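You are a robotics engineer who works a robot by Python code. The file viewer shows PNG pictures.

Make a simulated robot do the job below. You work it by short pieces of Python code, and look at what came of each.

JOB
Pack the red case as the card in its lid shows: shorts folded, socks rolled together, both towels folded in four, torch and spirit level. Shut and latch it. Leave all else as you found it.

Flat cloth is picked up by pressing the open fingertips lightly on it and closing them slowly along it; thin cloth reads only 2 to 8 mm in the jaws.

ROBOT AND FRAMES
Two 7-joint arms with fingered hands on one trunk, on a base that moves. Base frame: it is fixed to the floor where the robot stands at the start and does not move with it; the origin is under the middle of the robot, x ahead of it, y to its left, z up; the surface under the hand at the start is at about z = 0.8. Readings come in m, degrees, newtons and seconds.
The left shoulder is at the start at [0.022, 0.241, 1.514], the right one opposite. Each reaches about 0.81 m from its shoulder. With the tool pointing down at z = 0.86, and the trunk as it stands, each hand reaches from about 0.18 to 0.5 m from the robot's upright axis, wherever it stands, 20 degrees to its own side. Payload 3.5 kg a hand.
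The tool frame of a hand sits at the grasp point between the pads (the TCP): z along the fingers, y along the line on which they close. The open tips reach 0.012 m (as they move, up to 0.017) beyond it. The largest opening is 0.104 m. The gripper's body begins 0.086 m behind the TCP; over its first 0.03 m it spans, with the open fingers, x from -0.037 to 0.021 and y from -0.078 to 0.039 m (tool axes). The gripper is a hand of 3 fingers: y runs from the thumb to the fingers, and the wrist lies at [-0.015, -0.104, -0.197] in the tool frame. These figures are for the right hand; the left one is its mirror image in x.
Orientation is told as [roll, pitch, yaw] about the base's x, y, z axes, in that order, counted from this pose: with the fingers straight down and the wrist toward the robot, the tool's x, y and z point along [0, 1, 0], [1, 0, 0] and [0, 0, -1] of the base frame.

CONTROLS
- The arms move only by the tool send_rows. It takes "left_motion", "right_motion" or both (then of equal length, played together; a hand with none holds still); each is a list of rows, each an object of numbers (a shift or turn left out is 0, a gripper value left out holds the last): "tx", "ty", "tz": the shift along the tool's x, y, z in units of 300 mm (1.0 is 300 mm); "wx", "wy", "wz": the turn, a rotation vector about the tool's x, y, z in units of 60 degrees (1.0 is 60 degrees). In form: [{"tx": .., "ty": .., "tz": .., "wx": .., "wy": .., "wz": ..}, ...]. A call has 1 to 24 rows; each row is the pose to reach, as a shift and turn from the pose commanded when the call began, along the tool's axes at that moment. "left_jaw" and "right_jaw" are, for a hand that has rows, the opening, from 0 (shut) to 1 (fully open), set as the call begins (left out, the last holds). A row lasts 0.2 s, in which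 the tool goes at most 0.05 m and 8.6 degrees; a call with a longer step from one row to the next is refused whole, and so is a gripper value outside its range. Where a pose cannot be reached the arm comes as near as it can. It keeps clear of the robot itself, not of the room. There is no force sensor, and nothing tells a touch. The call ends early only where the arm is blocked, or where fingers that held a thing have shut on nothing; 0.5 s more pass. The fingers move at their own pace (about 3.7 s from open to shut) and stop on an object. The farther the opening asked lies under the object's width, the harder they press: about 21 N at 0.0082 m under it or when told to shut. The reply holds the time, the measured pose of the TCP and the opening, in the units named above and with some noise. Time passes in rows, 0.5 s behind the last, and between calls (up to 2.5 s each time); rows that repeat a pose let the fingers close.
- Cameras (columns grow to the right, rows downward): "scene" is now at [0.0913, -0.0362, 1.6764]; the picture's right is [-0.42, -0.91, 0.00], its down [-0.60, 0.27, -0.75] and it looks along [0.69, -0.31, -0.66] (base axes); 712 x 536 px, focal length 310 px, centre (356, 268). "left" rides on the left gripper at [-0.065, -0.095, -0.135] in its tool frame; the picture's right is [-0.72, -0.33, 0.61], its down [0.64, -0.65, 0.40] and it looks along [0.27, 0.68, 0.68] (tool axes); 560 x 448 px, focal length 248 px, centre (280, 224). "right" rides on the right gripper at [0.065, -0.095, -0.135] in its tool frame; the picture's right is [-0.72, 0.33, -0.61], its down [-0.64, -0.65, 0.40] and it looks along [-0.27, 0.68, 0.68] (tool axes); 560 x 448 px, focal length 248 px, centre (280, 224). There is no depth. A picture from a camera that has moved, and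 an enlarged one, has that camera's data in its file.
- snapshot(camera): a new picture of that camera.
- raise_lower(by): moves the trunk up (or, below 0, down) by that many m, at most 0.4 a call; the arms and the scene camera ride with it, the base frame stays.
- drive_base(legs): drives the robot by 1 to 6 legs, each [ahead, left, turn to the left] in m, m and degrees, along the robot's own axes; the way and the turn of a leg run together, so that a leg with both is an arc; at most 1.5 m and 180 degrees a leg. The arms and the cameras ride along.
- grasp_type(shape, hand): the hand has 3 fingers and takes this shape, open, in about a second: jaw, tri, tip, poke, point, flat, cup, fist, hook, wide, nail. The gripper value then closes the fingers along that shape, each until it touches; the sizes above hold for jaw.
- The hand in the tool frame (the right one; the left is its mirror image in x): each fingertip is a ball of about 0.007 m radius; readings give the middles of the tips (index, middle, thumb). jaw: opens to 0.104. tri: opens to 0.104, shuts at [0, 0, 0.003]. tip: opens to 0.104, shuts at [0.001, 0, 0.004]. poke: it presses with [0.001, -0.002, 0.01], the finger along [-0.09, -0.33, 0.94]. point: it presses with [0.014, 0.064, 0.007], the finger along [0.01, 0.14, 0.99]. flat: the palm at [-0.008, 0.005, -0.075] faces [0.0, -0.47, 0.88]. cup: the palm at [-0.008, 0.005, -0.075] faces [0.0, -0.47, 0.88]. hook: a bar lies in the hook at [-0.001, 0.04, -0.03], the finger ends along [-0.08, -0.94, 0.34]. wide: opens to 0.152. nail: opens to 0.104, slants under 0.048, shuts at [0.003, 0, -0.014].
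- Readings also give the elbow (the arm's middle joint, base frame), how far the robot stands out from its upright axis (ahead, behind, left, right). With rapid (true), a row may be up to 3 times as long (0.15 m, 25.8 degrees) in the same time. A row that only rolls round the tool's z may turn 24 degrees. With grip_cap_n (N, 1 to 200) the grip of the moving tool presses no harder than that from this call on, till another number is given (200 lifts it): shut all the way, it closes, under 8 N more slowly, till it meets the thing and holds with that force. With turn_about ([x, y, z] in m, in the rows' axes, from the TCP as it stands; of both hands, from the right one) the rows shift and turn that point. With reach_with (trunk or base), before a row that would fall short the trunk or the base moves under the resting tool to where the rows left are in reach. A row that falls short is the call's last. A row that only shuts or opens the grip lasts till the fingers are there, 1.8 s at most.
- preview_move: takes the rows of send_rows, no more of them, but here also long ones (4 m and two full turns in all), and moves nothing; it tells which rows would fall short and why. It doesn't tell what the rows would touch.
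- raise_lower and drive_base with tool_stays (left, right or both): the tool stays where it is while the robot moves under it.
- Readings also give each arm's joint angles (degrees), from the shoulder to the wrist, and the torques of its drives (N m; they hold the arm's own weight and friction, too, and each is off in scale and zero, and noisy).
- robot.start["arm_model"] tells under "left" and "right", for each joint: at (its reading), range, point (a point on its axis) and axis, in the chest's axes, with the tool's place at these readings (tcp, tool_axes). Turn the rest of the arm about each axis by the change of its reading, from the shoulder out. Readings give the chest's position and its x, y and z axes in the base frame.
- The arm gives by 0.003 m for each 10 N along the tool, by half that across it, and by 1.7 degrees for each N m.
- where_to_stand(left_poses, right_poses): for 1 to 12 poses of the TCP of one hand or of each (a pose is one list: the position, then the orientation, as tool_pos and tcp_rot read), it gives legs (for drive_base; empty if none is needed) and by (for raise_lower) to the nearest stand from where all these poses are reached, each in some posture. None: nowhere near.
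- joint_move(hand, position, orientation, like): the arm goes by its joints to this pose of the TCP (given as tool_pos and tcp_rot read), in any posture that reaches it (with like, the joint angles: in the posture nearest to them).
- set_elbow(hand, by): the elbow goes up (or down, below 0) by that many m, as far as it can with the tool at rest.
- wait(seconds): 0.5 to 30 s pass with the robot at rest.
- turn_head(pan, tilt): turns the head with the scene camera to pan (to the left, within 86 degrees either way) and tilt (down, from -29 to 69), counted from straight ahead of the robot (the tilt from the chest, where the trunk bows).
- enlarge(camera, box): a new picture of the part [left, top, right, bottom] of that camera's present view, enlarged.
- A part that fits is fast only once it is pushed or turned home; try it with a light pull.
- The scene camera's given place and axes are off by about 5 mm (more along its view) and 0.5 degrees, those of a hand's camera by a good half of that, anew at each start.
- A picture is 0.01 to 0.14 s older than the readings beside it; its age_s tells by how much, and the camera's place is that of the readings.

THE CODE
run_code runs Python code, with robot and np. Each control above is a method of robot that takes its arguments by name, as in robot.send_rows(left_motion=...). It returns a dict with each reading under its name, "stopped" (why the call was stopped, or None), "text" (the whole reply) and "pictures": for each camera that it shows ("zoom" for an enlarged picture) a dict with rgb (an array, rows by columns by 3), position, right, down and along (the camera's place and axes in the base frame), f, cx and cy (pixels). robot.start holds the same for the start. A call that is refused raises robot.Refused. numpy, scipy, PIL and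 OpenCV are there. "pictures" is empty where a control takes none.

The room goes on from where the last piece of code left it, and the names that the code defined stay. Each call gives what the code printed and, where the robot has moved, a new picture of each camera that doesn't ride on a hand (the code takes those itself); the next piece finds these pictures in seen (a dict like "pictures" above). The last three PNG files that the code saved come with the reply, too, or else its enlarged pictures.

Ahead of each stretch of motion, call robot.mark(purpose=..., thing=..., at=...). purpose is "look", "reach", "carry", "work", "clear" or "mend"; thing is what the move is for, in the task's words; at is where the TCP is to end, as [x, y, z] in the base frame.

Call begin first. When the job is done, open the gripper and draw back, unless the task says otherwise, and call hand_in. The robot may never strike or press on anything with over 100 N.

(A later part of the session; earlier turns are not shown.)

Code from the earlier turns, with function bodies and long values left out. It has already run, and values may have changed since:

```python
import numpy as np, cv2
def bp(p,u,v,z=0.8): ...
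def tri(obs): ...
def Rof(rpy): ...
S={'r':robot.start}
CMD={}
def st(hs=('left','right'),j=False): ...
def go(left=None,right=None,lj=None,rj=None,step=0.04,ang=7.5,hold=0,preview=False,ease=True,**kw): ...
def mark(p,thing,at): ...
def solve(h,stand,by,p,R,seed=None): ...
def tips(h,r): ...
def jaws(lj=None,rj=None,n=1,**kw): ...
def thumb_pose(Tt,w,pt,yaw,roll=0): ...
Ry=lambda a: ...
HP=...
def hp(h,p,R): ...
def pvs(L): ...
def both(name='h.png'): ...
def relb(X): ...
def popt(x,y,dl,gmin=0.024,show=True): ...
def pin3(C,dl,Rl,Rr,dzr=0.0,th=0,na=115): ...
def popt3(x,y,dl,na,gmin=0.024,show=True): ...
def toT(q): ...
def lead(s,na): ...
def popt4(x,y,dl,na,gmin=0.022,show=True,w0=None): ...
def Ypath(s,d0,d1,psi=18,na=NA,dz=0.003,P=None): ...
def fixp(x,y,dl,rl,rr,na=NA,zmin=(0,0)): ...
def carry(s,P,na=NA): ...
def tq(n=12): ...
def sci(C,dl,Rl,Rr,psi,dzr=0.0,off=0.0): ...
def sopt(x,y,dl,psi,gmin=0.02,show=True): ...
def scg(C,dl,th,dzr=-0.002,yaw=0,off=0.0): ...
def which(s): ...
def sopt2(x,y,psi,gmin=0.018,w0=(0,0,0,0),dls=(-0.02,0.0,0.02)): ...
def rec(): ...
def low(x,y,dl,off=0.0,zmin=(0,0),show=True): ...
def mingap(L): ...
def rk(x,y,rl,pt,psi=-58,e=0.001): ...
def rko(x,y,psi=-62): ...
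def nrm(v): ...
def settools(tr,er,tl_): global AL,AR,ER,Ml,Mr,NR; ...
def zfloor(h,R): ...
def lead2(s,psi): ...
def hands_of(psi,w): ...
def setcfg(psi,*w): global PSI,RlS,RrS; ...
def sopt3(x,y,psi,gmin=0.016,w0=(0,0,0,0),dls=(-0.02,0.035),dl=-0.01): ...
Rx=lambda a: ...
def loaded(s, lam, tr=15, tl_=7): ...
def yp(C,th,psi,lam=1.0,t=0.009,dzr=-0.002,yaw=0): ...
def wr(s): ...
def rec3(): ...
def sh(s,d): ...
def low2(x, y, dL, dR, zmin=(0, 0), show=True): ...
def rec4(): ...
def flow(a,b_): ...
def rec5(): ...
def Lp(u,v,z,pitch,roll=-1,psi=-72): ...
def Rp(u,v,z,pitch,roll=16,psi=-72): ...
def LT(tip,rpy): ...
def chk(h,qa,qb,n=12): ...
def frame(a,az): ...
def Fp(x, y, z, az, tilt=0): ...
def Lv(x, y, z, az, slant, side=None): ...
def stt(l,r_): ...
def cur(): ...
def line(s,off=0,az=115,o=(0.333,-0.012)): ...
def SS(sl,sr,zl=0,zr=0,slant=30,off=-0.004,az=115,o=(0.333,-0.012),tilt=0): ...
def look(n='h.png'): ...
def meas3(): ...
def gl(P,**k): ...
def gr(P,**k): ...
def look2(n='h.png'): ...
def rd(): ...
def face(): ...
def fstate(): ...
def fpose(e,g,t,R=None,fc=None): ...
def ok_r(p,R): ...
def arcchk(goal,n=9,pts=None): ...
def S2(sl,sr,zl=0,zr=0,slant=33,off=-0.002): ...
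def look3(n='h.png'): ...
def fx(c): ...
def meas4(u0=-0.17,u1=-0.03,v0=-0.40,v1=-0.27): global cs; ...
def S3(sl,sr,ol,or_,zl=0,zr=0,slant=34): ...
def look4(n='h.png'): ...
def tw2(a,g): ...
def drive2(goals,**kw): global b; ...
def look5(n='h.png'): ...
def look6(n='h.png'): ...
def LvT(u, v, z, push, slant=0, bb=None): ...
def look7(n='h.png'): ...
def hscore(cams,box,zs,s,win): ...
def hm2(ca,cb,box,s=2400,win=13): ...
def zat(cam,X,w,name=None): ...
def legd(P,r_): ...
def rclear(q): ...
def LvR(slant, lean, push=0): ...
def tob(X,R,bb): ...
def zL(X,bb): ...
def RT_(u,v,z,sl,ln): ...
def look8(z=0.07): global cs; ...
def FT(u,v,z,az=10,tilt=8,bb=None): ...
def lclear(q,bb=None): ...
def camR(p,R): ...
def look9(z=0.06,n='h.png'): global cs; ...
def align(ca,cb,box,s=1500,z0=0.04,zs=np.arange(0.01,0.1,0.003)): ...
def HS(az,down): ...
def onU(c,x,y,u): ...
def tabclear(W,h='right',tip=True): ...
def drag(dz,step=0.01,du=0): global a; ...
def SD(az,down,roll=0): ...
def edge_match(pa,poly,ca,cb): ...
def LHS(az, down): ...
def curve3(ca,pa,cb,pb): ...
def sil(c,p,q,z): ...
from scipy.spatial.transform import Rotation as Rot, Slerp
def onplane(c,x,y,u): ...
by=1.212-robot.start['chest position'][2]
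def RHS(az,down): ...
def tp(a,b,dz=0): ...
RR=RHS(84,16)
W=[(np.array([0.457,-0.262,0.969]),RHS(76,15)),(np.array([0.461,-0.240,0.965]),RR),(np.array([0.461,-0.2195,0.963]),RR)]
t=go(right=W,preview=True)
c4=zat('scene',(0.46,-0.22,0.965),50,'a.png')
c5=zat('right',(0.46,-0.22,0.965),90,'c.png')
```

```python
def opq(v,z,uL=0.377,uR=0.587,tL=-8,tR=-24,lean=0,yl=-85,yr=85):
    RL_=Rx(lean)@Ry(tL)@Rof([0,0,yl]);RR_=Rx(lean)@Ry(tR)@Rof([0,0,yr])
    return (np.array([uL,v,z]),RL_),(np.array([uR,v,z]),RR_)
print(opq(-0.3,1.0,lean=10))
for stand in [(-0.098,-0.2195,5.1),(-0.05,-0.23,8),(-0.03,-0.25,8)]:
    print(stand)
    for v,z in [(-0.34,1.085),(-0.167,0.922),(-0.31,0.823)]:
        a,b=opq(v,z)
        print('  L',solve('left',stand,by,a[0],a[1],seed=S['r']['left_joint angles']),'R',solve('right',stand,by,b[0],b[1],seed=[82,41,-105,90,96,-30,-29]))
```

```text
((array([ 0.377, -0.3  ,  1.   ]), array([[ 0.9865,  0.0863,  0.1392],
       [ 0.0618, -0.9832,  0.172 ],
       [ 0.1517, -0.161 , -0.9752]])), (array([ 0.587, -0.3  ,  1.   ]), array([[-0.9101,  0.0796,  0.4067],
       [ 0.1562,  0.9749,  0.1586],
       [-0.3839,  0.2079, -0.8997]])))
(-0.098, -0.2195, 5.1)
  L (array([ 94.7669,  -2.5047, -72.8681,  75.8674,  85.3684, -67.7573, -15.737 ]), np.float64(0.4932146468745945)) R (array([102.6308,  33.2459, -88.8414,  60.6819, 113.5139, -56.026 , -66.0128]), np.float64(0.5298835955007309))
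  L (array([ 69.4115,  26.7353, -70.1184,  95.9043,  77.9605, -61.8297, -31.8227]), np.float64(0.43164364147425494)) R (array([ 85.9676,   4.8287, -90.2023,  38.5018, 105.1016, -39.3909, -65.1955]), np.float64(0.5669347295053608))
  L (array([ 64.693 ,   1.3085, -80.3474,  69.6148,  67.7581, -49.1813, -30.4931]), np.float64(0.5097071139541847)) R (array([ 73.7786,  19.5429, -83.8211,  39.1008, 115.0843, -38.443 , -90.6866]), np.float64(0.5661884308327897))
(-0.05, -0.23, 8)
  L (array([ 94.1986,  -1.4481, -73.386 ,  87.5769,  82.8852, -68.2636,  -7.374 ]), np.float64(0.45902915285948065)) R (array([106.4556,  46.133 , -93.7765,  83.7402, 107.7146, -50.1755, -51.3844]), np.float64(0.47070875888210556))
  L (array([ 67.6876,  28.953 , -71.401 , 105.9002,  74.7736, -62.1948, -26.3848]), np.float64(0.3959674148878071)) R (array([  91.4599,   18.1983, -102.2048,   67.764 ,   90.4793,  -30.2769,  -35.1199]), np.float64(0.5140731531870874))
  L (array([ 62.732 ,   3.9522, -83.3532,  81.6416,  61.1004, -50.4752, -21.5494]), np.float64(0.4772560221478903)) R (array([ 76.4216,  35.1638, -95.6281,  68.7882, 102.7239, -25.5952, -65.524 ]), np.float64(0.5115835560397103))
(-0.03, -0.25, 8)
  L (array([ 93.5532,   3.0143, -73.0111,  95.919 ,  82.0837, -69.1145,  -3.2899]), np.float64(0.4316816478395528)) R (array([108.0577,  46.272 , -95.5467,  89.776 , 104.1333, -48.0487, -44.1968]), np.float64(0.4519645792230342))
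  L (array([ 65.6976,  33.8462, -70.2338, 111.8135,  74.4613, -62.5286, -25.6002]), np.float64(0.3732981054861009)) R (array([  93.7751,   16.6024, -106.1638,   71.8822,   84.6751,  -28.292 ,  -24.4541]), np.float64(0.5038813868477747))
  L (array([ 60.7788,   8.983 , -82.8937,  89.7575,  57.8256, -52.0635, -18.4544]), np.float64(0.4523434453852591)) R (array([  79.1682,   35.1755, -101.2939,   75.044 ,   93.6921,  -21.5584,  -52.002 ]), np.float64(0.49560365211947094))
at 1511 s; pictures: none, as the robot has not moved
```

```python
pr,Rr=CMD['right'];pl,Rl=CMD['left']
(a,Ra),(b,Rb)=opq(-0.30,1.085,tR=-26,uL=0.379,uR=0.583)
d0=(pr-pl);n0=np.linalg.norm(d0);d0=d0/n0;d1=np.array([1.,0,0]);om=np.arccos(d0@d1)
sl=Slerp([0,1],Rot.from_matrix([Rl,Ra]));sr=Slerp([0,1],Rot.from_matrix([Rr,Rb]))
WL=[];WR=[]
for t in np.linspace(0,1,9)[1:]:
    d=(np.sin((1-t)*om)*d0+np.sin(t*om)*d1)/np.sin(om)
    p=pl+(a-pl)*np.array([t,t,t**1.8])
    q=p+d*(n0-0.012*max(np.sin(np.pi*t),0)**0.5+(0.204-n0)*t)
    WL.append((p,sl(t).as_matrix()));WR.append((q,sr(t).as_matrix()))
    A=hp('left',*WL[-1]);Bq=hp('right',*WR[-1])
    if isinstance(A,tuple): A,ra=A;Bq,rb=Bq
    else: ra=HP[:,3];rb=HP[:,3]
    D=np.linalg.norm(A[:,None,:3]-Bq[None,:,:3],axis=2)-ra[:,None]-rb[None]
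    print(np.round(p,3),np.round(q,3),round(D.min(),3))
t=go(left=WL,right=WR,preview=True);print(t)
```

```text
[ 0.485 -0.169  1.148] [ 0.49  -0.237  0.965] 0.162
[ 0.47  -0.188  1.145] [ 0.517 -0.253  0.969] 0.143
[ 0.455 -0.206  1.139] [ 0.541 -0.266  0.978] 0.119
[ 0.44  -0.225  1.131] [ 0.561 -0.277  0.993] 0.1
[ 0.424 -0.244  1.122] [ 0.576 -0.285  1.011] 0.086
[ 0.409 -0.262  1.111] [ 0.584 -0.291  1.034] 0.063
[ 0.394 -0.281  1.099] [ 0.586 -0.296  1.059] 0.053
[ 0.379 -0.3    1.085] [ 0.583 -0.3    1.085] 0.057
every row is in reach
at 1512 s; pictures: scene
```

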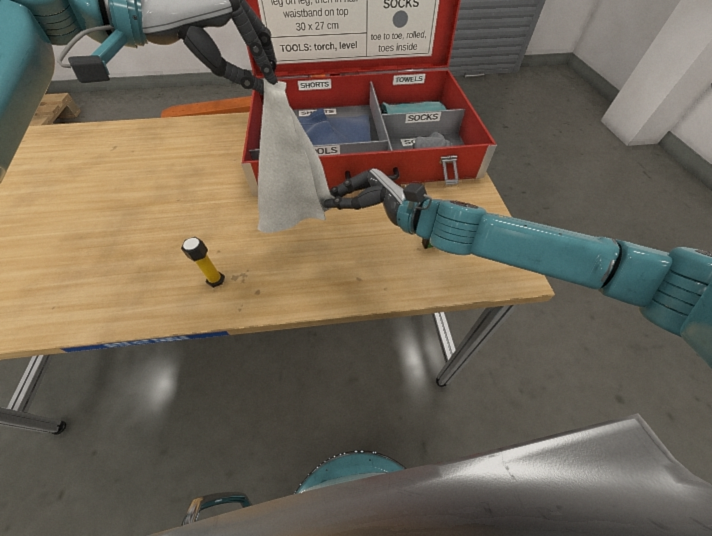

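```python
mark('mend','white towel',(0.583,-0.30,1.085))
go(left=WL,right=WR,step=0.018,ang=5.5)
st(j=True)
c1=zat('scene',(0.48,-0.30,0.96),130,'a.png')
c2=zat('left',(0.45,-0.30,0.96),200,'b.png')
c3=zat('right',(0.50,-0.30,0.96),200,'c.png')
```

```text
left T [ 0.3833 -0.3007  1.0854] rpy [  8.3  -0.8 -84.8] err mm [ 4.3 -0.7  0.4] w 0.0
   q [92.9, 2.9, -70.3, 80.6, 84.9, -70.0, -17.2] tq [12.33, -3.61, 5.22, 3.49, 2.22, -0.25, 0.46] elbow [0.2443 0.0454 1.197 ]
right T [ 0.5811 -0.3004  1.0836] rpy [-25.5  -1.9  85.6] err mm [-1.9 -0.4 -1.4] w 0.0
   q [118.1, 28.1, -119.7, 65.2, -41.4, 40.1, 109.3] tq [21.75, 0.28, 6.32, -6.18, -0.6, -1.92, -0.4] elbow [ 0.2609 -0.5452  1.295 ]
t 1516.9 base [-0.0981 -0.2195  5.1   ] chest z 1.2113
at 1517 s; pictures: scene, a.png, b.png, c.png
```

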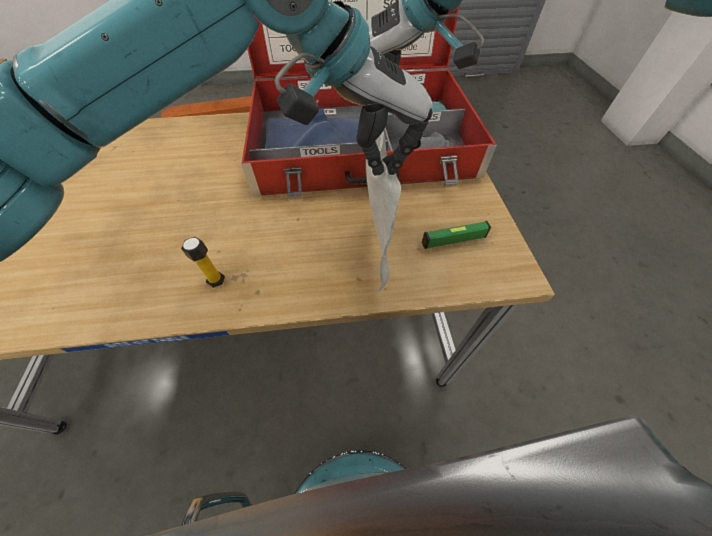

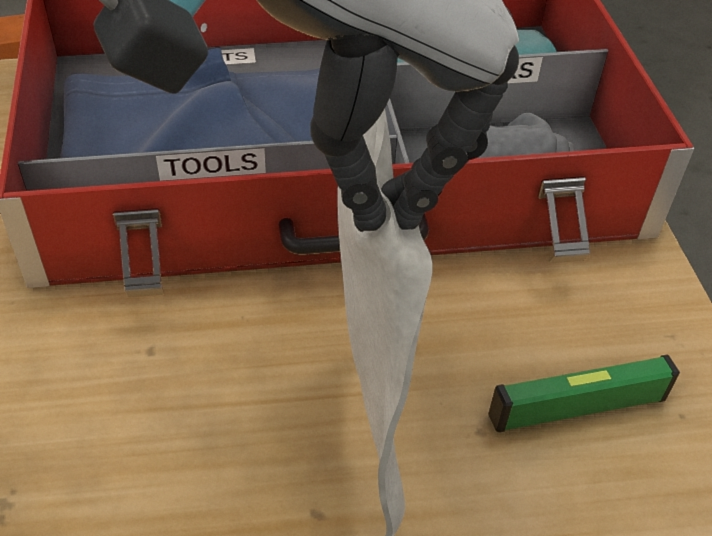

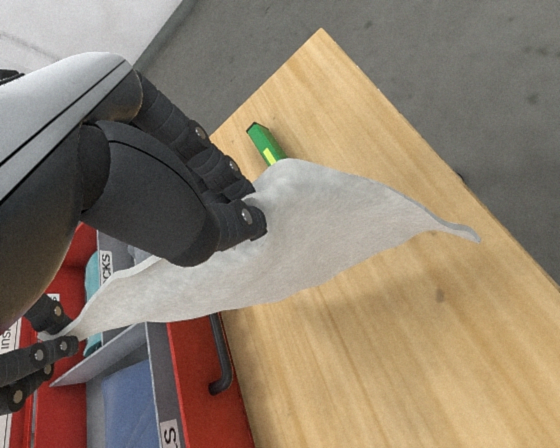

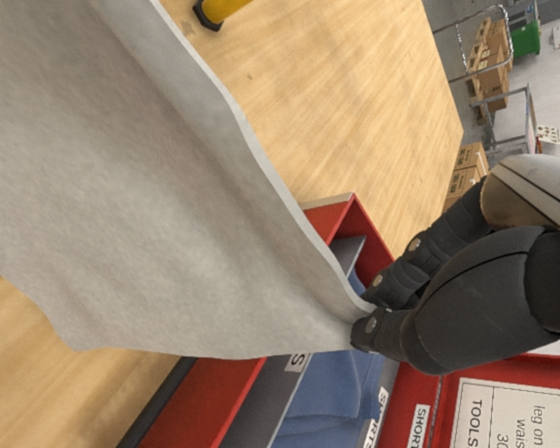

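```python
def gq(L,**k):
    W=[opq(**x) if isinstance(x,dict) else opq(*x) for x in L]
    return go(left=[w[0] for w in W],right=[w[1] for w in W],**k)
L=[dict(v=-0.31,z=1.083,uL=0.390,uR=0.582,tR=-26),dict(v=-0.35,z=1.075,uL=0.390,uR=0.582,tR=-26)]
t=gq(L,preview=True);print(t);assert 'every row' in t
gq(L,step=0.012)
st(j=True)
c1=zat('scene',(0.46,-0.35,0.92),130,'a.png')
c2=zat('left',(0.45,-0.35,0.94),200,'b.png')
c3=zat('right',(0.48,-0.35,0.94),260,'c.png')
```

```text
every row is in reach
left T [ 0.3912 -0.351   1.0756] rpy [  8.   -0.7 -84.9] err mm [ 1.2 -1.   0.6] w 0.0
   q [97.3, -5.8, -77.2, 68.5, 89.7, -63.7, -19.4] tq [13.05, -1.21, 5.61, 1.45, 0.9, 0.28, 0.17] elbow [ 0.2426 -0.0022  1.216 ]
right T [ 0.582  -0.3511  1.0748] rpy [-26.   -1.9  85.5] err mm [-0.  -1.1 -0.2] w 0.0
   q [117.1, 34.7, -118.7, 66.7, -41.3, 41.8, 103.8] tq [19.26, -1.33, 7.39, -3.78, 0.09, -0.85, -0.18] elbow [ 0.2502 -0.5767  1.285 ]
t 1520.7 base [-0.0981 -0.2195  5.1   ] chest z 1.2112
at 1521 s; pictures: scene, a.png, b.png, c.png
```

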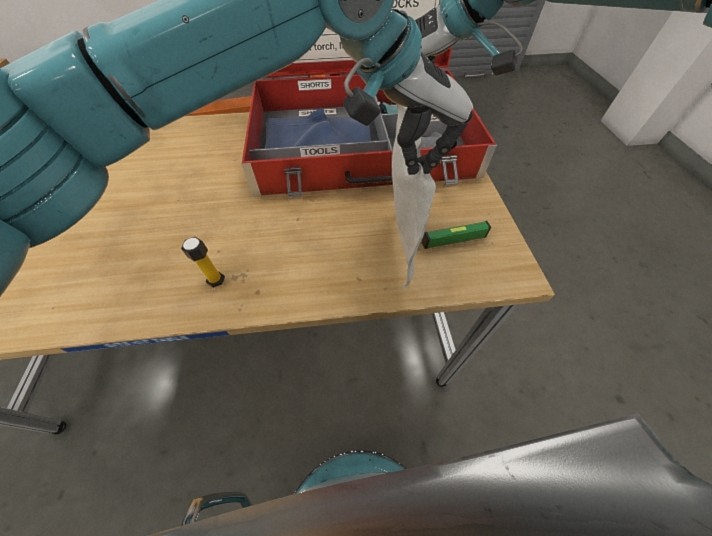

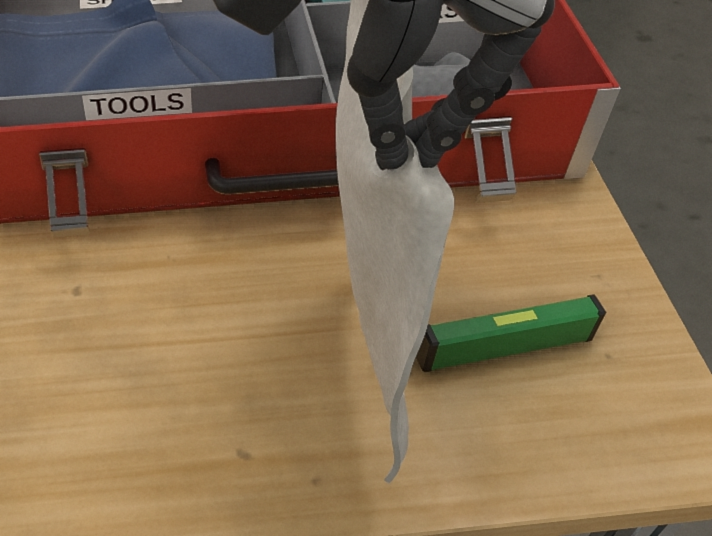

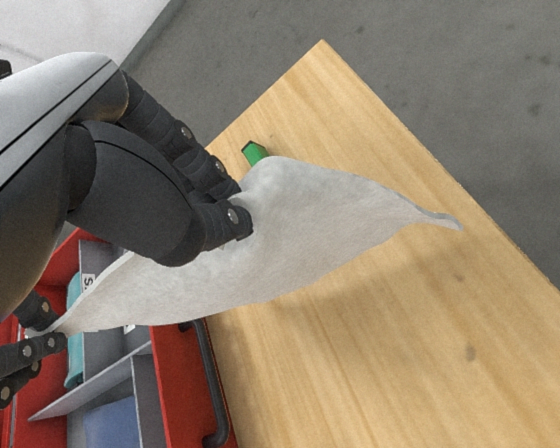

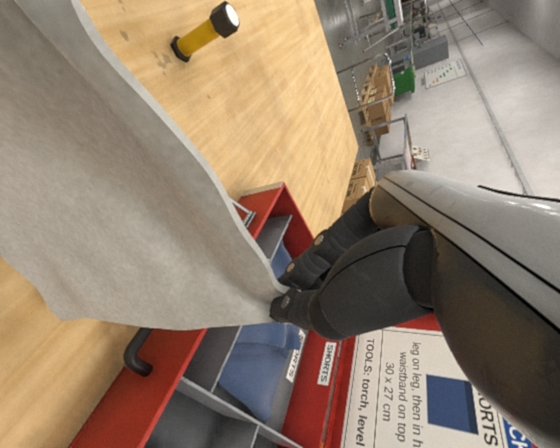

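```python
print(tri([(c1,388,482),(c2,463,229)]))
def onv(c,x,y,v):
    a=bp(c,x,y,0.8);b=bp(c,x,y,1.0);t=(v-a[1])/(b[1]-a[1]);return a+t*(b-a)
for v in (-0.33,-0.35,-0.37): print(onv(c3,60,320,v))
print('bulge',tri([(c1,452,200),(c2,268,157)]))
```

```text
(array([ 0.3279, -0.3452,  0.8501]), [array([-13.8,   1.4]), array([ -7.5, -10.6])])
[ 0.6858 -0.33    0.5093]
[ 0.6432 -0.35    0.6346]
[ 0.6007 -0.37    0.7599]
bulge (array([ 0.3626, -0.3628,  1.0599]), [array([-1.6,  1.4]), array([-1.5, -1.1])])
at 1521 s; pictures: none, as the robot has not moved
```

```python
k=dict(uL=0.413,uR=0.599,tR=-30,tL=-6)
L=[dict(v=-0.36,z=1.066,**k),dict(v=-0.358,z=1.05,**k),dict(v=-0.342,z=1.028,**k),dict(v=-0.305,z=0.997,**k),dict(v=-0.255,z=0.962,**k),dict(v=-0.212,z=0.934,**k),dict(v=-0.178,z=0.92,**k)]
t=gq(L,preview=True);print(t);assert 'every row' in t
mark('work','white towel',(0.599,-0.178,0.92))
gq(L,step=0.017)
st(j=True)
c1=zat('scene',(0.48,-0.26,0.83),110,'a.png')
c2=zat('left',(0.42,-0.28,0.81),200,'b.png')
c3=zat('right',(0.55,-0.28,0.81),260,'c.png')
```

```text
every row is in reach
left T [ 0.4135 -0.1797  0.9203] rpy [  6.   -0.4 -85. ] err mm [ 0.5 -1.7  0.3] w 0.0
   q [82.3, 21.0, -85.3, 81.4, 93.5, -52.9, -38.2] tq [13.31, -0.82, 5.37, 1.35, 0.61, 0.11, 0.15] elbow [0.2161 0.136  1.137 ]
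right T [ 0.5987 -0.178   0.9202] rpy [-29.6  -2.6  85.7] err mm [-0.3 -0.   0.2] w 0.0
   q [95.6, 6.7, -119.4, 45.1, -42.7, 23.3, 104.7] tq [21.59, 0.87, 5.2, -2.54, 0.08, -0.78, -0.07] elbow [ 0.2883 -0.4324  1.187 ]
t 1525.7 base [-0.0981 -0.2195  5.1   ] chest z 1.2115
at 1526 s; pictures: scene, a.png, b.png, c.png
```

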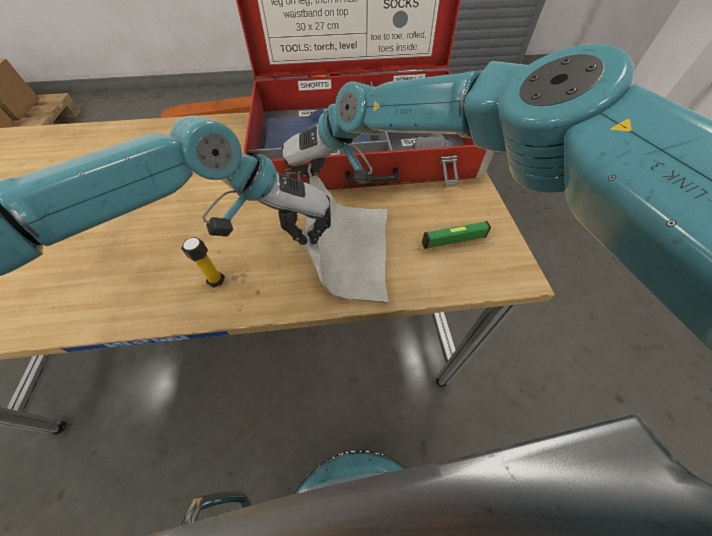

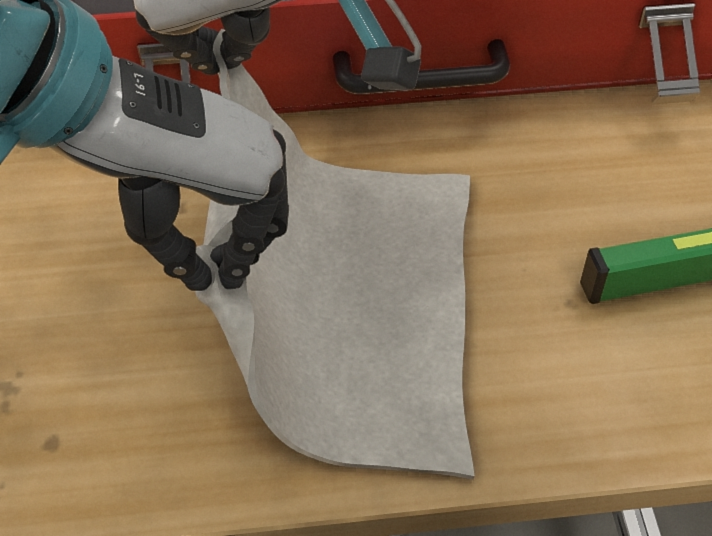

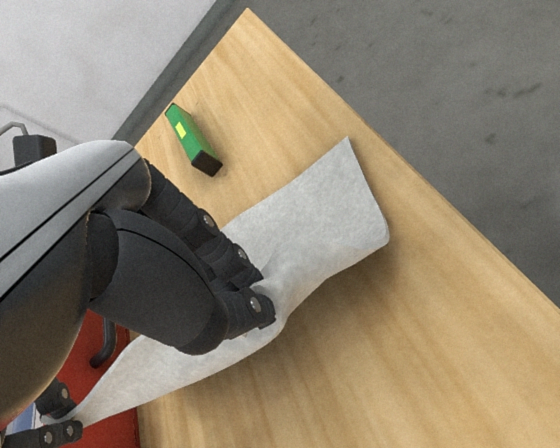

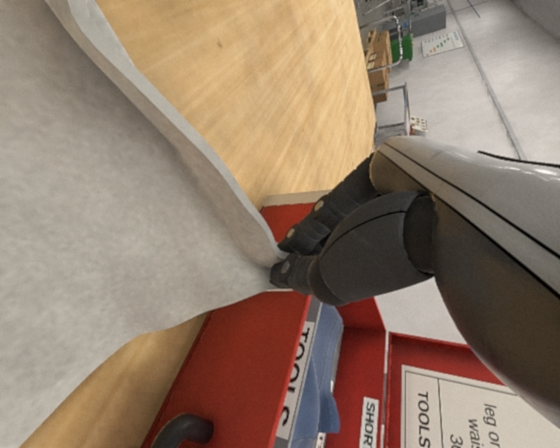

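```python
for p in [(474,477),(470,175),(464,330),(330,463),(330,165)]:
    print(p,bp(c1,*p,0.805))
print(tri([(c1,474,477),(c2,346,136)]))
c4=zat('scene',(0.41,-0.18,0.91),35,'a.png')
c6=zat('right',(0.41,-0.18,0.91),90,'c.png')
c5=zat('right',(0.595,-0.18,0.92),60,'b.png')
```

```text
(474, 477) [ 0.3289 -0.3154  0.805 ]
(470, 175) [ 0.5842 -0.3555  0.805 ]
(464, 330) [ 0.4399 -0.3274  0.805 ]
(330, 463) [ 0.3481 -0.2294  0.805 ]
(330, 165) [ 0.6065 -0.2515  0.805 ]
(array([ 0.3297, -0.3157,  0.804 ]), [array([ 0.2, -0.3]), array([ 0.3, -0. ])])
at 1526 s; pictures: a.png, c.png, b.png
```

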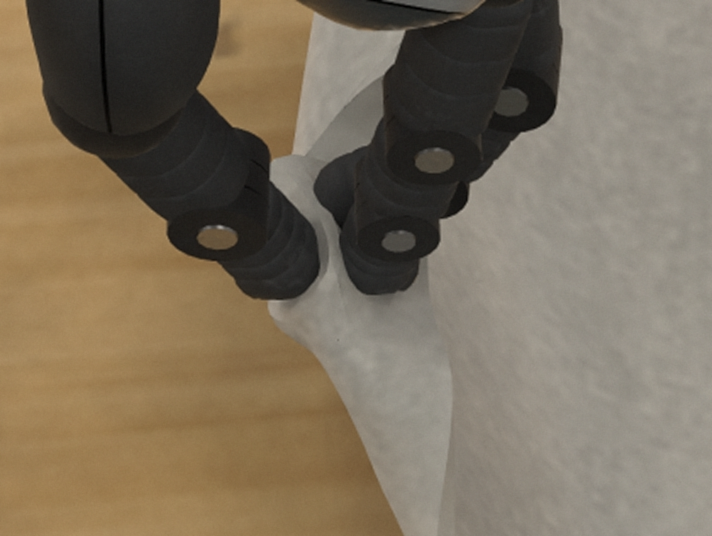

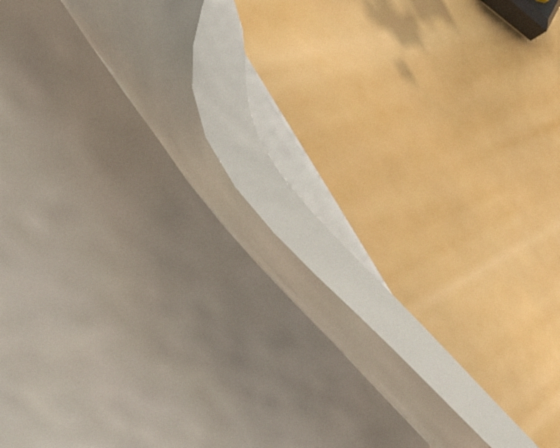

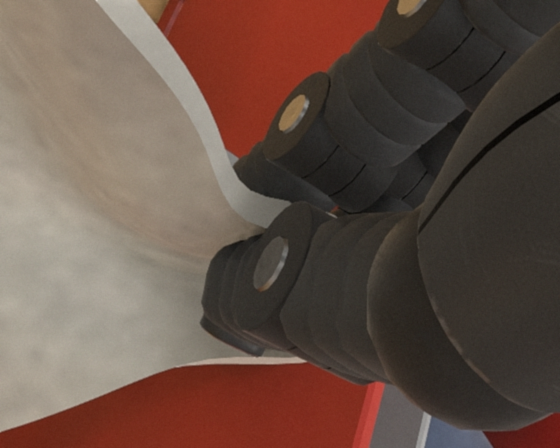

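```python
def oo(tilt,lean,yaw): return Rx(lean)@Ry(tilt)@Rof([0,0,yaw])
WL=[(np.array([0.408,-0.205,0.915]),oo(-6,2,-87)),(np.array([0.400,-0.240,0.897]),oo(-6,5,-90)),(np.array([0.393,-0.272,0.871]),oo(-6,8,-92)),(np.array([0.388,-0.294,0.848]),oo(-6,10,-94))]
WR=[(np.array([0.593,-0.222,0.917]),oo(-29,2,83)),(np.array([0.585,-0.265,0.899]),oo(-27,4,81)),(np.array([0.577,-0.303,0.872]),oo(-25,6,79)),(np.array([0.571,-0.328,0.840]),oo(-24,8,78))]
print([round(np.linalg.norm(a[0]-b[0]),3) for a,b in zip(WL,WR)])
t=go(left=WL,right=WR,preview=True);print(t);assert 'every row' in t
mark('work','white towel',(0.571,-0.333,0.823))
go(left=WL,right=WR,step=0.014)
st(j=True)
c1=zat('scene',(0.47,-0.28,0.82),100,'a.png')
c2=zat('left',(0.38,-0.29,0.81),150,'b.png')
c3=zat('right',(0.56,-0.32,0.81),150,'c.png')
```

```text
[np.float64(0.186), np.float64(0.187), np.float64(0.187), np.float64(0.186)]
every row is in reach
left T [ 0.3888 -0.2957  0.8483] rpy [  5.4  10.2 -94.1] err mm [ 0.8 -1.7  0.3] w 0.0
   q [80.1, -6.3, -94.1, 57.1, 90.4, -54.8, -41.8] tq [12.03, -2.66, 4.46, 1.21, 0.47, 0.07, 0.12] elbow [ 0.2294 -0.0067  1.12  ]
right T [ 0.5711 -0.3281  0.839 ] rpy [-21.8 -12.6  78.7] err mm [ 0.1 -0.1 -1. ] w 0.0
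   q [78.6, 31.9, -99.7, 55.5, -35.6, 25.3, 82.8] tq [20.04, 2.65, 6.41, 0.12, 0.21, -0.52, 0.0] elbow [ 0.2535 -0.5611  1.118 ]
t 1529.0 base [-0.0981 -0.2195  5.1   ] chest z 1.2112
at 1529 s; pictures: scene, a.png, b.png, c.png
```

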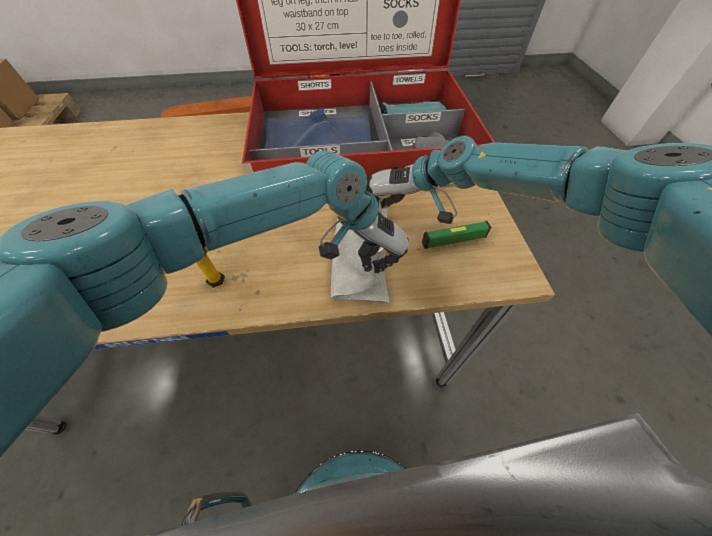

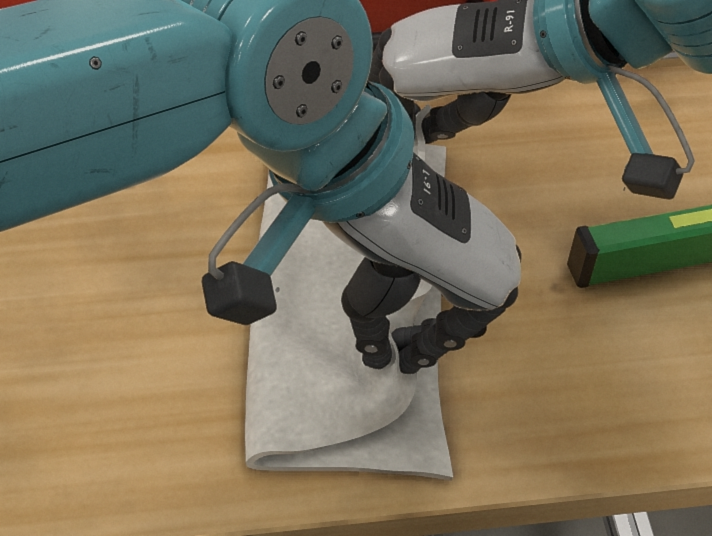

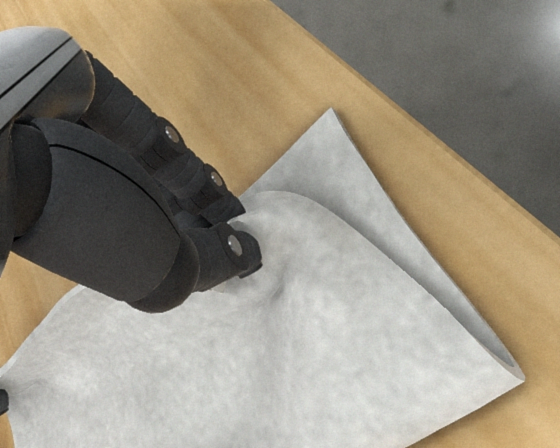

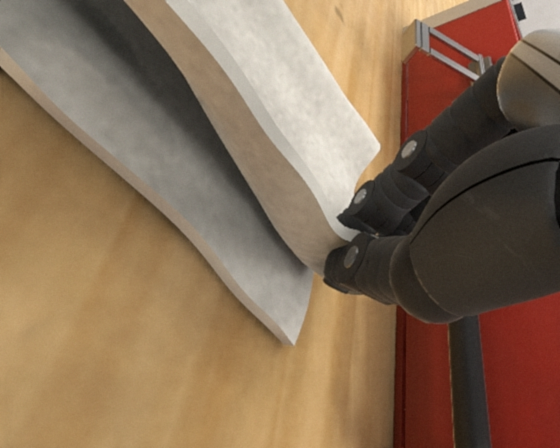

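```python
print('fold near',tri([(c1,247,465),(c2,525,379)]))
print('free near',tri([(c1,453,478),(c2,331,107)]))
print('free far',tri([(c1,446,147),(c3,294,345)]))
print('fold far',bp(c3,380,150,0.812))
```

```text
fold near (array([ 0.3493, -0.2033,  0.8056]), [array([-2.1, -0.2]), array([-2.9, -4. ])])
free near (array([ 0.3304, -0.3171,  0.8015]), [array([-0.5,  0.6]), array([-1. , -0.2])])
free far (array([ 0.5825, -0.3553,  0.8069]), [array([ 0.2, -1.3]), array([-2.3, -0.9])])
fold far [ 0.6284 -0.2254  0.812 ]
at 1529 s; pictures: none, as the robot has not moved
```

```python
mark('clear','white towel',(0.56,-0.36,0.90))
go(left=[(np.array([0.388,-0.305,0.853]),oo(-6,10,-94))],right=[(np.array([0.569,-0.336,0.824]),oo(-24,8,78))],lj=0.036,step=0.003,ease=False,hold=1)
# right: open with the fingers (left side) kept still, left rises away
go(left=[(np.array([0.385,-0.285,0.90]),oo(-6,4,-85))],right=[(np.array([0.567,-0.348,0.827]),oo(-24,8,78))],rj=0.026,step=0.01,ease=False,hold=1)
go(left=[(np.array([0.375,-0.22,0.96]),oo(-10,-5,-65)),(np.array([0.36,-0.14,0.99]),Rof([0,-25,-45]))],right=[(np.array([0.563,-0.352,0.87]),oo(-22,6,72)),(np.array([0.54,-0.37,0.93]),Rof([0,-15,50]))],step=0.03)
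st(j=True)
c1=zat('scene',(0.47,-0.28,0.81),100,'a.png')
c2=zat('left',(0.42,-0.28,0.81),150,'b.png')
c3=zat('right',(0.54,-0.28,0.81),180,'c.png')
```

```text
left T [ 0.3602 -0.1409  0.9909] rpy [  0.2 -25.  -45.3] err mm [ 0.2 -0.9  0.9] w 0.0357
   q [70.5, 47.2, -77.3, 125.8, 35.7, -40.7, 40.9] tq [10.21, 1.98, 5.25, 1.57, -0.17, 0.71, -0.01] elbow [0.1272 0.2494 1.113 ]
right T [ 0.5403 -0.3708  0.9294] rpy [  0.1 -15.1  49.9] err mm [ 0.3 -0.8 -0.6] w 0.0273
   q [104.1, 43.8, -125.3, 79.1, -30.1, 15.0, 124.5] tq [17.19, -1.4, 7.71, -1.51, 0.23, -0.27, -0.01] elbow [ 0.2372 -0.62    1.221 ]
t 1534.5 base [-0.0981 -0.2195  5.1   ] chest z 1.211
at 1534 s; pictures: scene, a.png, b.png, c.png
```

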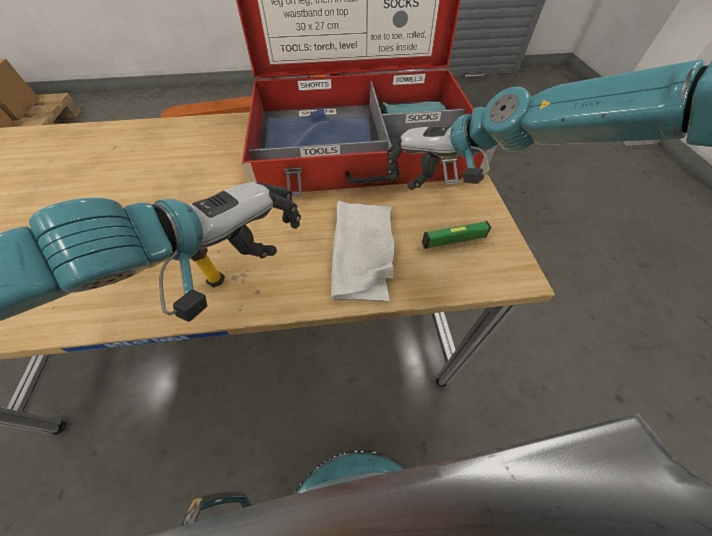

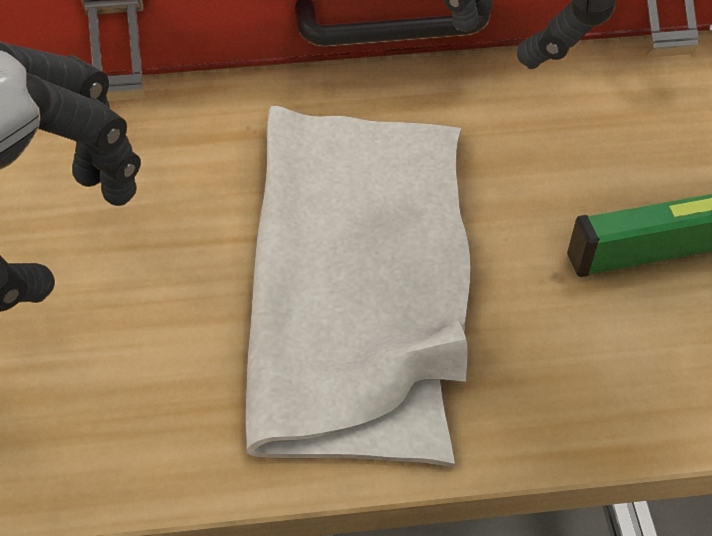

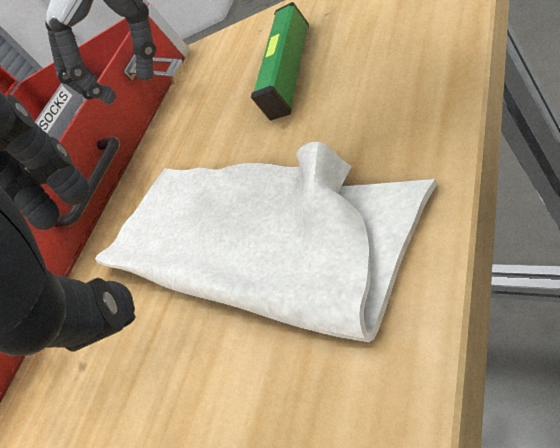

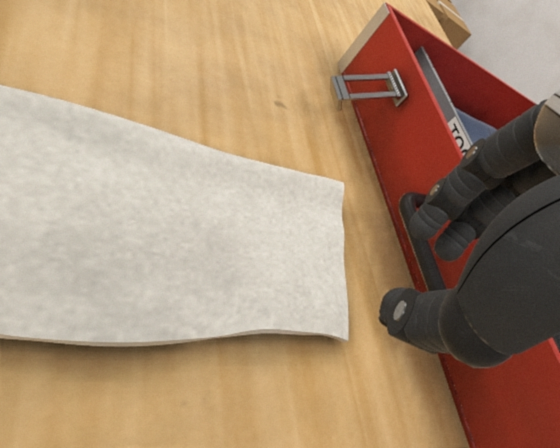

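```python
c4=zat('scene',(0.385,-0.31,0.81),40,'a.png')
c5=zat('left',(0.385,-0.31,0.81),55,'b.png')
print('corner',tri([(c1,466,381),(c2,350,165)]))
print('arch',tri([(c1,461,325),(c2,315,143)]))
print('low corner',tri([(c1,454,464),(c2,436,180)]))
print('far corner',tri([(c1,461,128),(c2,164,169),(c3,348,339)]))
print('far fold',tri([(c1,273,106),(c2,96,258),(c3,343,183)]))
print('near fold',tri([(c1,247,450),(c2,368,341)]))
```

```text
corner (array([ 0.381 , -0.3329,  0.81  ]), [array([-0. , -0.1]), array([0.1, 0. ])])
arch (array([ 0.3929, -0.3296,  0.8429]), [array([0.9, 6.2]), array([-5.4, -0.9])])
low corner (array([ 0.3313, -0.3181,  0.8027]), [array([-0. ,  1.2]), array([-1.4, -0.3])])
far corner (array([ 0.5865, -0.365 ,  0.8089]), [array([-1.5, -0.5]), array([-0.7, -0.5]), array([-1.6,  2.1])])
far fold (array([ 0.6097, -0.2387,  0.82  ]), [array([-1.,  0.]), array([-1.3, -0.8]), array([-1.5,  1.3])])
near fold (array([ 0.3516, -0.2045,  0.8038]), [array([-0.1,  1.9]), array([-2.2, -1. ])])
at 1534 s; pictures: a.png, b.png
```

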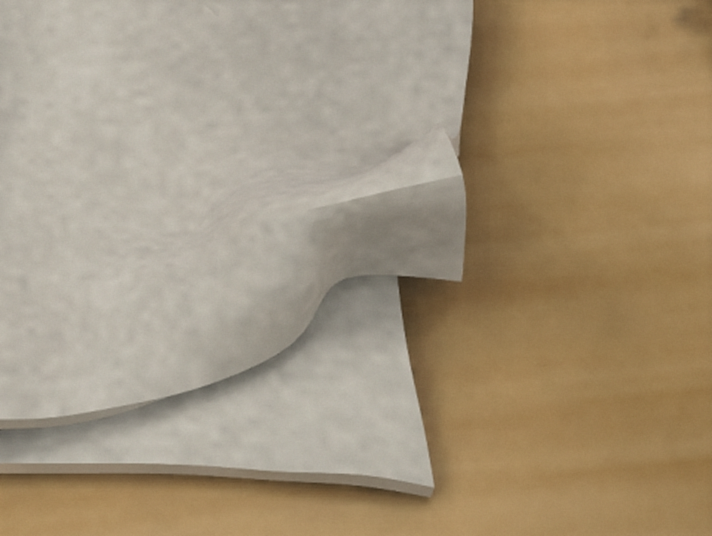

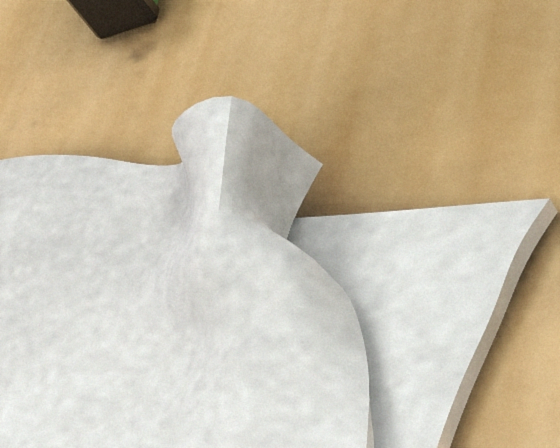

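```python
print('foot',tri([(c4,463,281),(c5,322,164)]))
print('top',tri([(c4,462,176),(c5,232,97)]))
print('inner',tri([(c4,310,209),(c5,220,212)]))
curve3(c4,[(445,128),(455,150)],c5,[(232,97),(210,98),(190,107),(175,122),(173,140),(183,162)])
print('far foot',bp(c5,183,162,0.809), bp(c4,459,155,0.809))
p,R=thumb_pose(np.array([0.40,-0.32,0.817]),0.05,-35,80);print(p,R)
```

```text
foot (array([ 0.3814, -0.3333,  0.8081]), [array([0.1, 1.5]), array([-1.5, -0.3])])
top (array([ 0.3888, -0.3313,  0.84  ]), [array([0.2, 1.2]), array([-1.1, -0.2])])
inner (array([ 0.3877, -0.2974,  0.8334]), [array([0.3, 2.5]), array([-2.5, -0.5])])
(445, 128) [ 0.406  -0.3309  0.8352] [177. 120.] 0.0
(455, 150) [ 0.3959 -0.3309  0.8406] [203. 101.] 0.0
far foot [ 0.4206 -0.34    0.809 ] [ 0.4165 -0.3384  0.809 ]
[ 0.4045 -0.2947  0.8387] [[-0.9848  0.1422  0.0996]
 [ 0.1736  0.8067  0.5649]
 [-0.      0.5736 -0.8192]]
at 1534 s; pictures: none, as the robot has not moved
```

```python
def th(u,v,z): return thumb_pose(np.array([u,v,z]),0.05,-35,80)
W1=[th(0.44,-0.385,0.875),th(0.399,-0.365,0.83),th(0.397,-0.345,0.8185)]
W2=[th(0.397,-0.319,0.8175),th(0.365,-0.315,0.820),th(0.335,-0.312,0.821),th(0.315,-0.312,0.826)]
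t=go(right=W1+W2,preview=True);print(t);assert 'every row' in t
mark('mend','white towel corner',(0.32,-0.287,0.848))
go(right=W1,rj=0.05,step=0.022,ang=6)
st(('right',),j=True);print(tips('right',S['r']))
c4=zat('scene',(0.385,-0.325,0.82),40,'a.png')
c6=zat('right',(0.395,-0.325,0.82),80,'c.png')
```

```text
every row is in reach
right T [ 0.4019 -0.3198  0.8397] rpy [ -0.1 -35.   79.8] err mm [ 0.4 -0.2 -0.5] w 0.0491
   q [59.9, 50.7, -86.0, 80.0, -14.1, 38.7, 67.1] tq [13.2, 4.92, 6.99, 2.66, 0.46, 0.2, 0.02] elbow [ 0.1772 -0.6484  1.081 ]
t 1537.0 base [-0.0981 -0.2195  5.1   ] chest z 1.211
[[ 0.4011 -0.2912  0.8551]
 [ 0.4178 -0.2942  0.8547]
 [ 0.3982 -0.3451  0.8189]]
at 1537 s; pictures: scene, a.png, c.png
```

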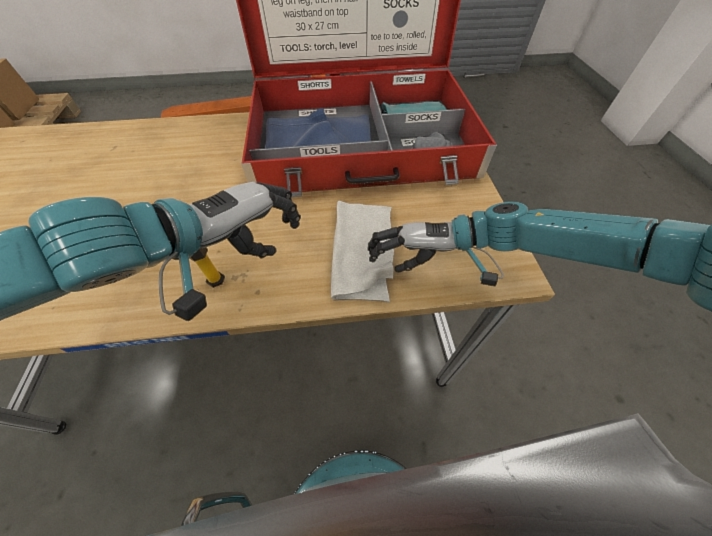

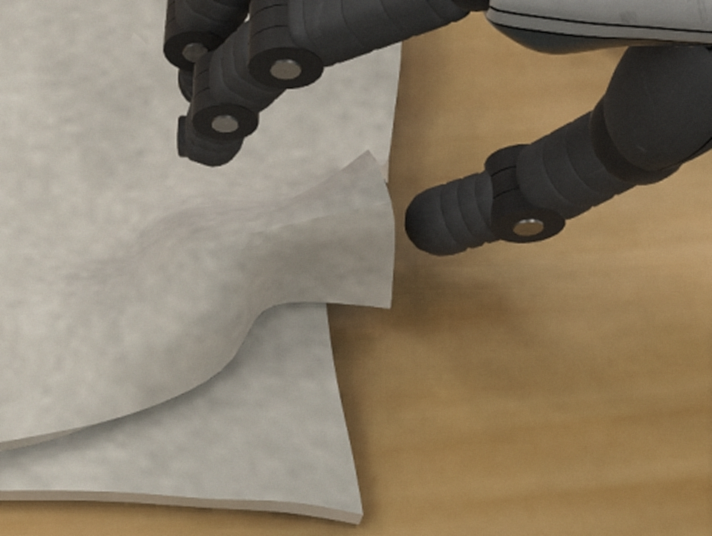

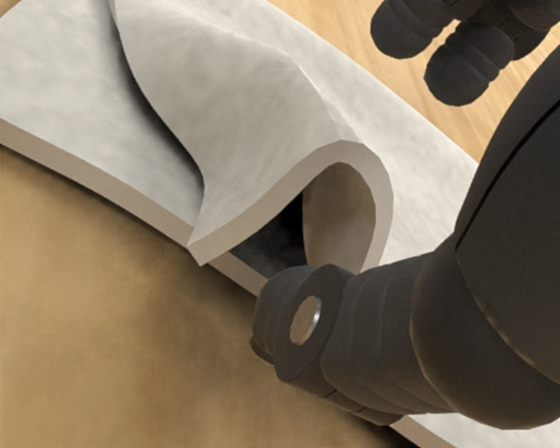

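```python
W2=[th(0.394,-0.335,0.819),th(0.393,-0.320,0.819),th(0.365,-0.316,0.820),th(0.335,-0.313,0.821),th(0.315,-0.313,0.824)]
go(right=W2,step=0.008)
mark('reach','white towel',(0.47,-0.29,0.88))
go(right=[th(0.31,-0.325,0.865),(np.array([0.37,-0.31,0.93]),Rof([0,-20,50]))],step=0.03)
st(('right',),j=True)
c1=zat('scene',(0.47,-0.28,0.81),100,'a.png')
c2=zat('left',(0.42,-0.28,0.81),150,'b.png')
```

```text
right T [ 0.3704 -0.3105  0.9298] rpy [  0.  -20.1  50. ] err mm [ 0.4 -0.5 -0.2] w 0.0491
   q [108.7, 56.1, -132.7, 125.7, -1.8, -22.6, 90.8] tq [12.5, -2.46, 7.05, 1.05, -0.06, 0.03, 0.01] elbow [ 0.1941 -0.6703  1.227 ]
t 1542.1 base [-0.0981 -0.2195  5.1   ] chest z 1.211
at 1542 s; pictures: scene, a.png, b.png
```

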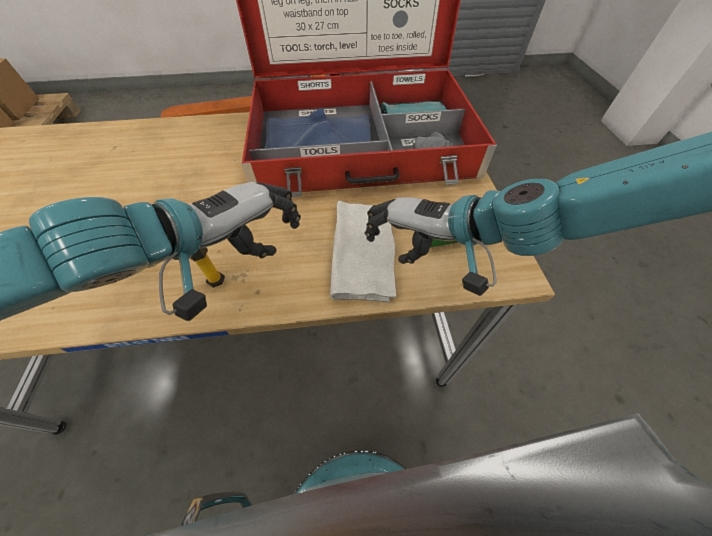

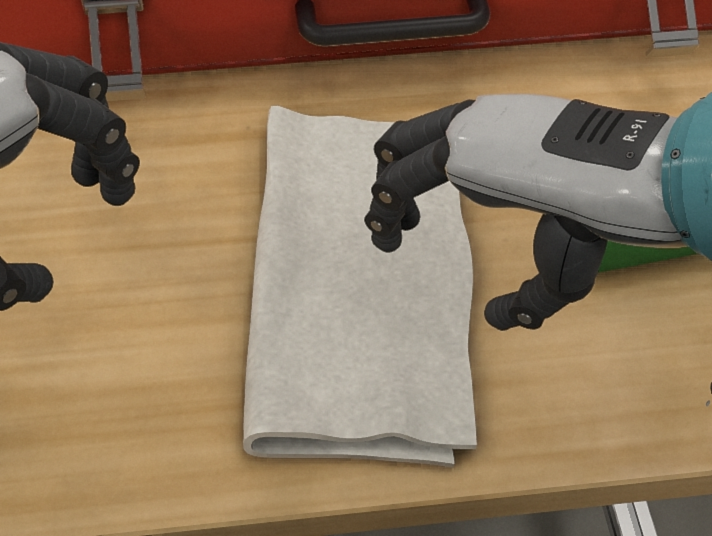

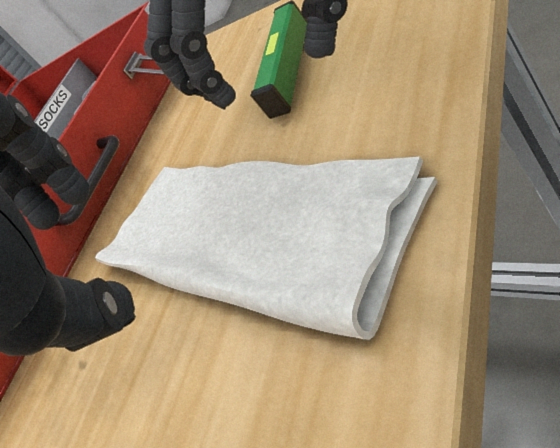

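```python
print(tri([(c1,477,447),(c2,420,157)]),tri([(c1,454,464),(c2,436,179)]),tri([(c1,246,448),(c2,366,338)]))
P0=np.array([0.477,-0.284,0.8150]);O=[0,0,-8]
W=[(np.array([0.44,-0.295,0.90]),[0,-8,15]),(P0+[0,0,0.04],[0,-1,-5]),(P0+[0,0,0.02],O)]
WLp=[(np.array([0.37,-0.12,0.995]),[0,-25,-45]),(np.array([0.38,-0.10,1.0]),[0,-28,-45]),(np.array([0.385,-0.09,1.0]),[0,-30,-45])]
t=go(right=W+[(P0,O)],preview=True);print(t);assert 'every row' in t
mark('reach','white towel',P0)
go(right=W,rj=0.072,step=0.025,ang=7)
go(right=[(P0,O)],step=0.007)
st(('right',),j=True);print(S['r']['right_fingertips'])
c1=zat('scene',(0.47,-0.28,0.81),100,'a.png')
c2=zat('left',(0.46,-0.28,0.81),120,'b.png')
```

```text
(array([ 0.3373, -0.3313,  0.81  ]), [array([-0., -0.]), array([0., 0.])]) (array([ 0.3309, -0.3179,  0.803 ]), [array([-0. ,  1.6]), array([-1.8, -0.4])]) (array([ 0.3508, -0.2041,  0.8072]), [array([-0.1,  2.1]), array([-2.4, -1.1])])
every row is in reach
right T [ 0.4778 -0.2839  0.8172] rpy [ 0.1 -0.2 -8.1] err mm [0.8 0.1 2.2] w 0.0701
   q [90.1, 20.3, -118.6, 86.2, 41.5, -61.1, 104.8] tq [15.39, -1.04, 5.67, -0.31, -0.21, 0.08, 0.0] elbow [ 0.2805 -0.5044  1.161 ]
t 1545.9 base [-0.0981 -0.2195  5.1   ] chest z 1.2119
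[[0.0061, 0.043, 0.0045], [-0.0109, 0.0436, 0.0041], [0.0001, -0.0439, 0.0032]]
at 1546 s; pictures: scene, a.png, b.png
```

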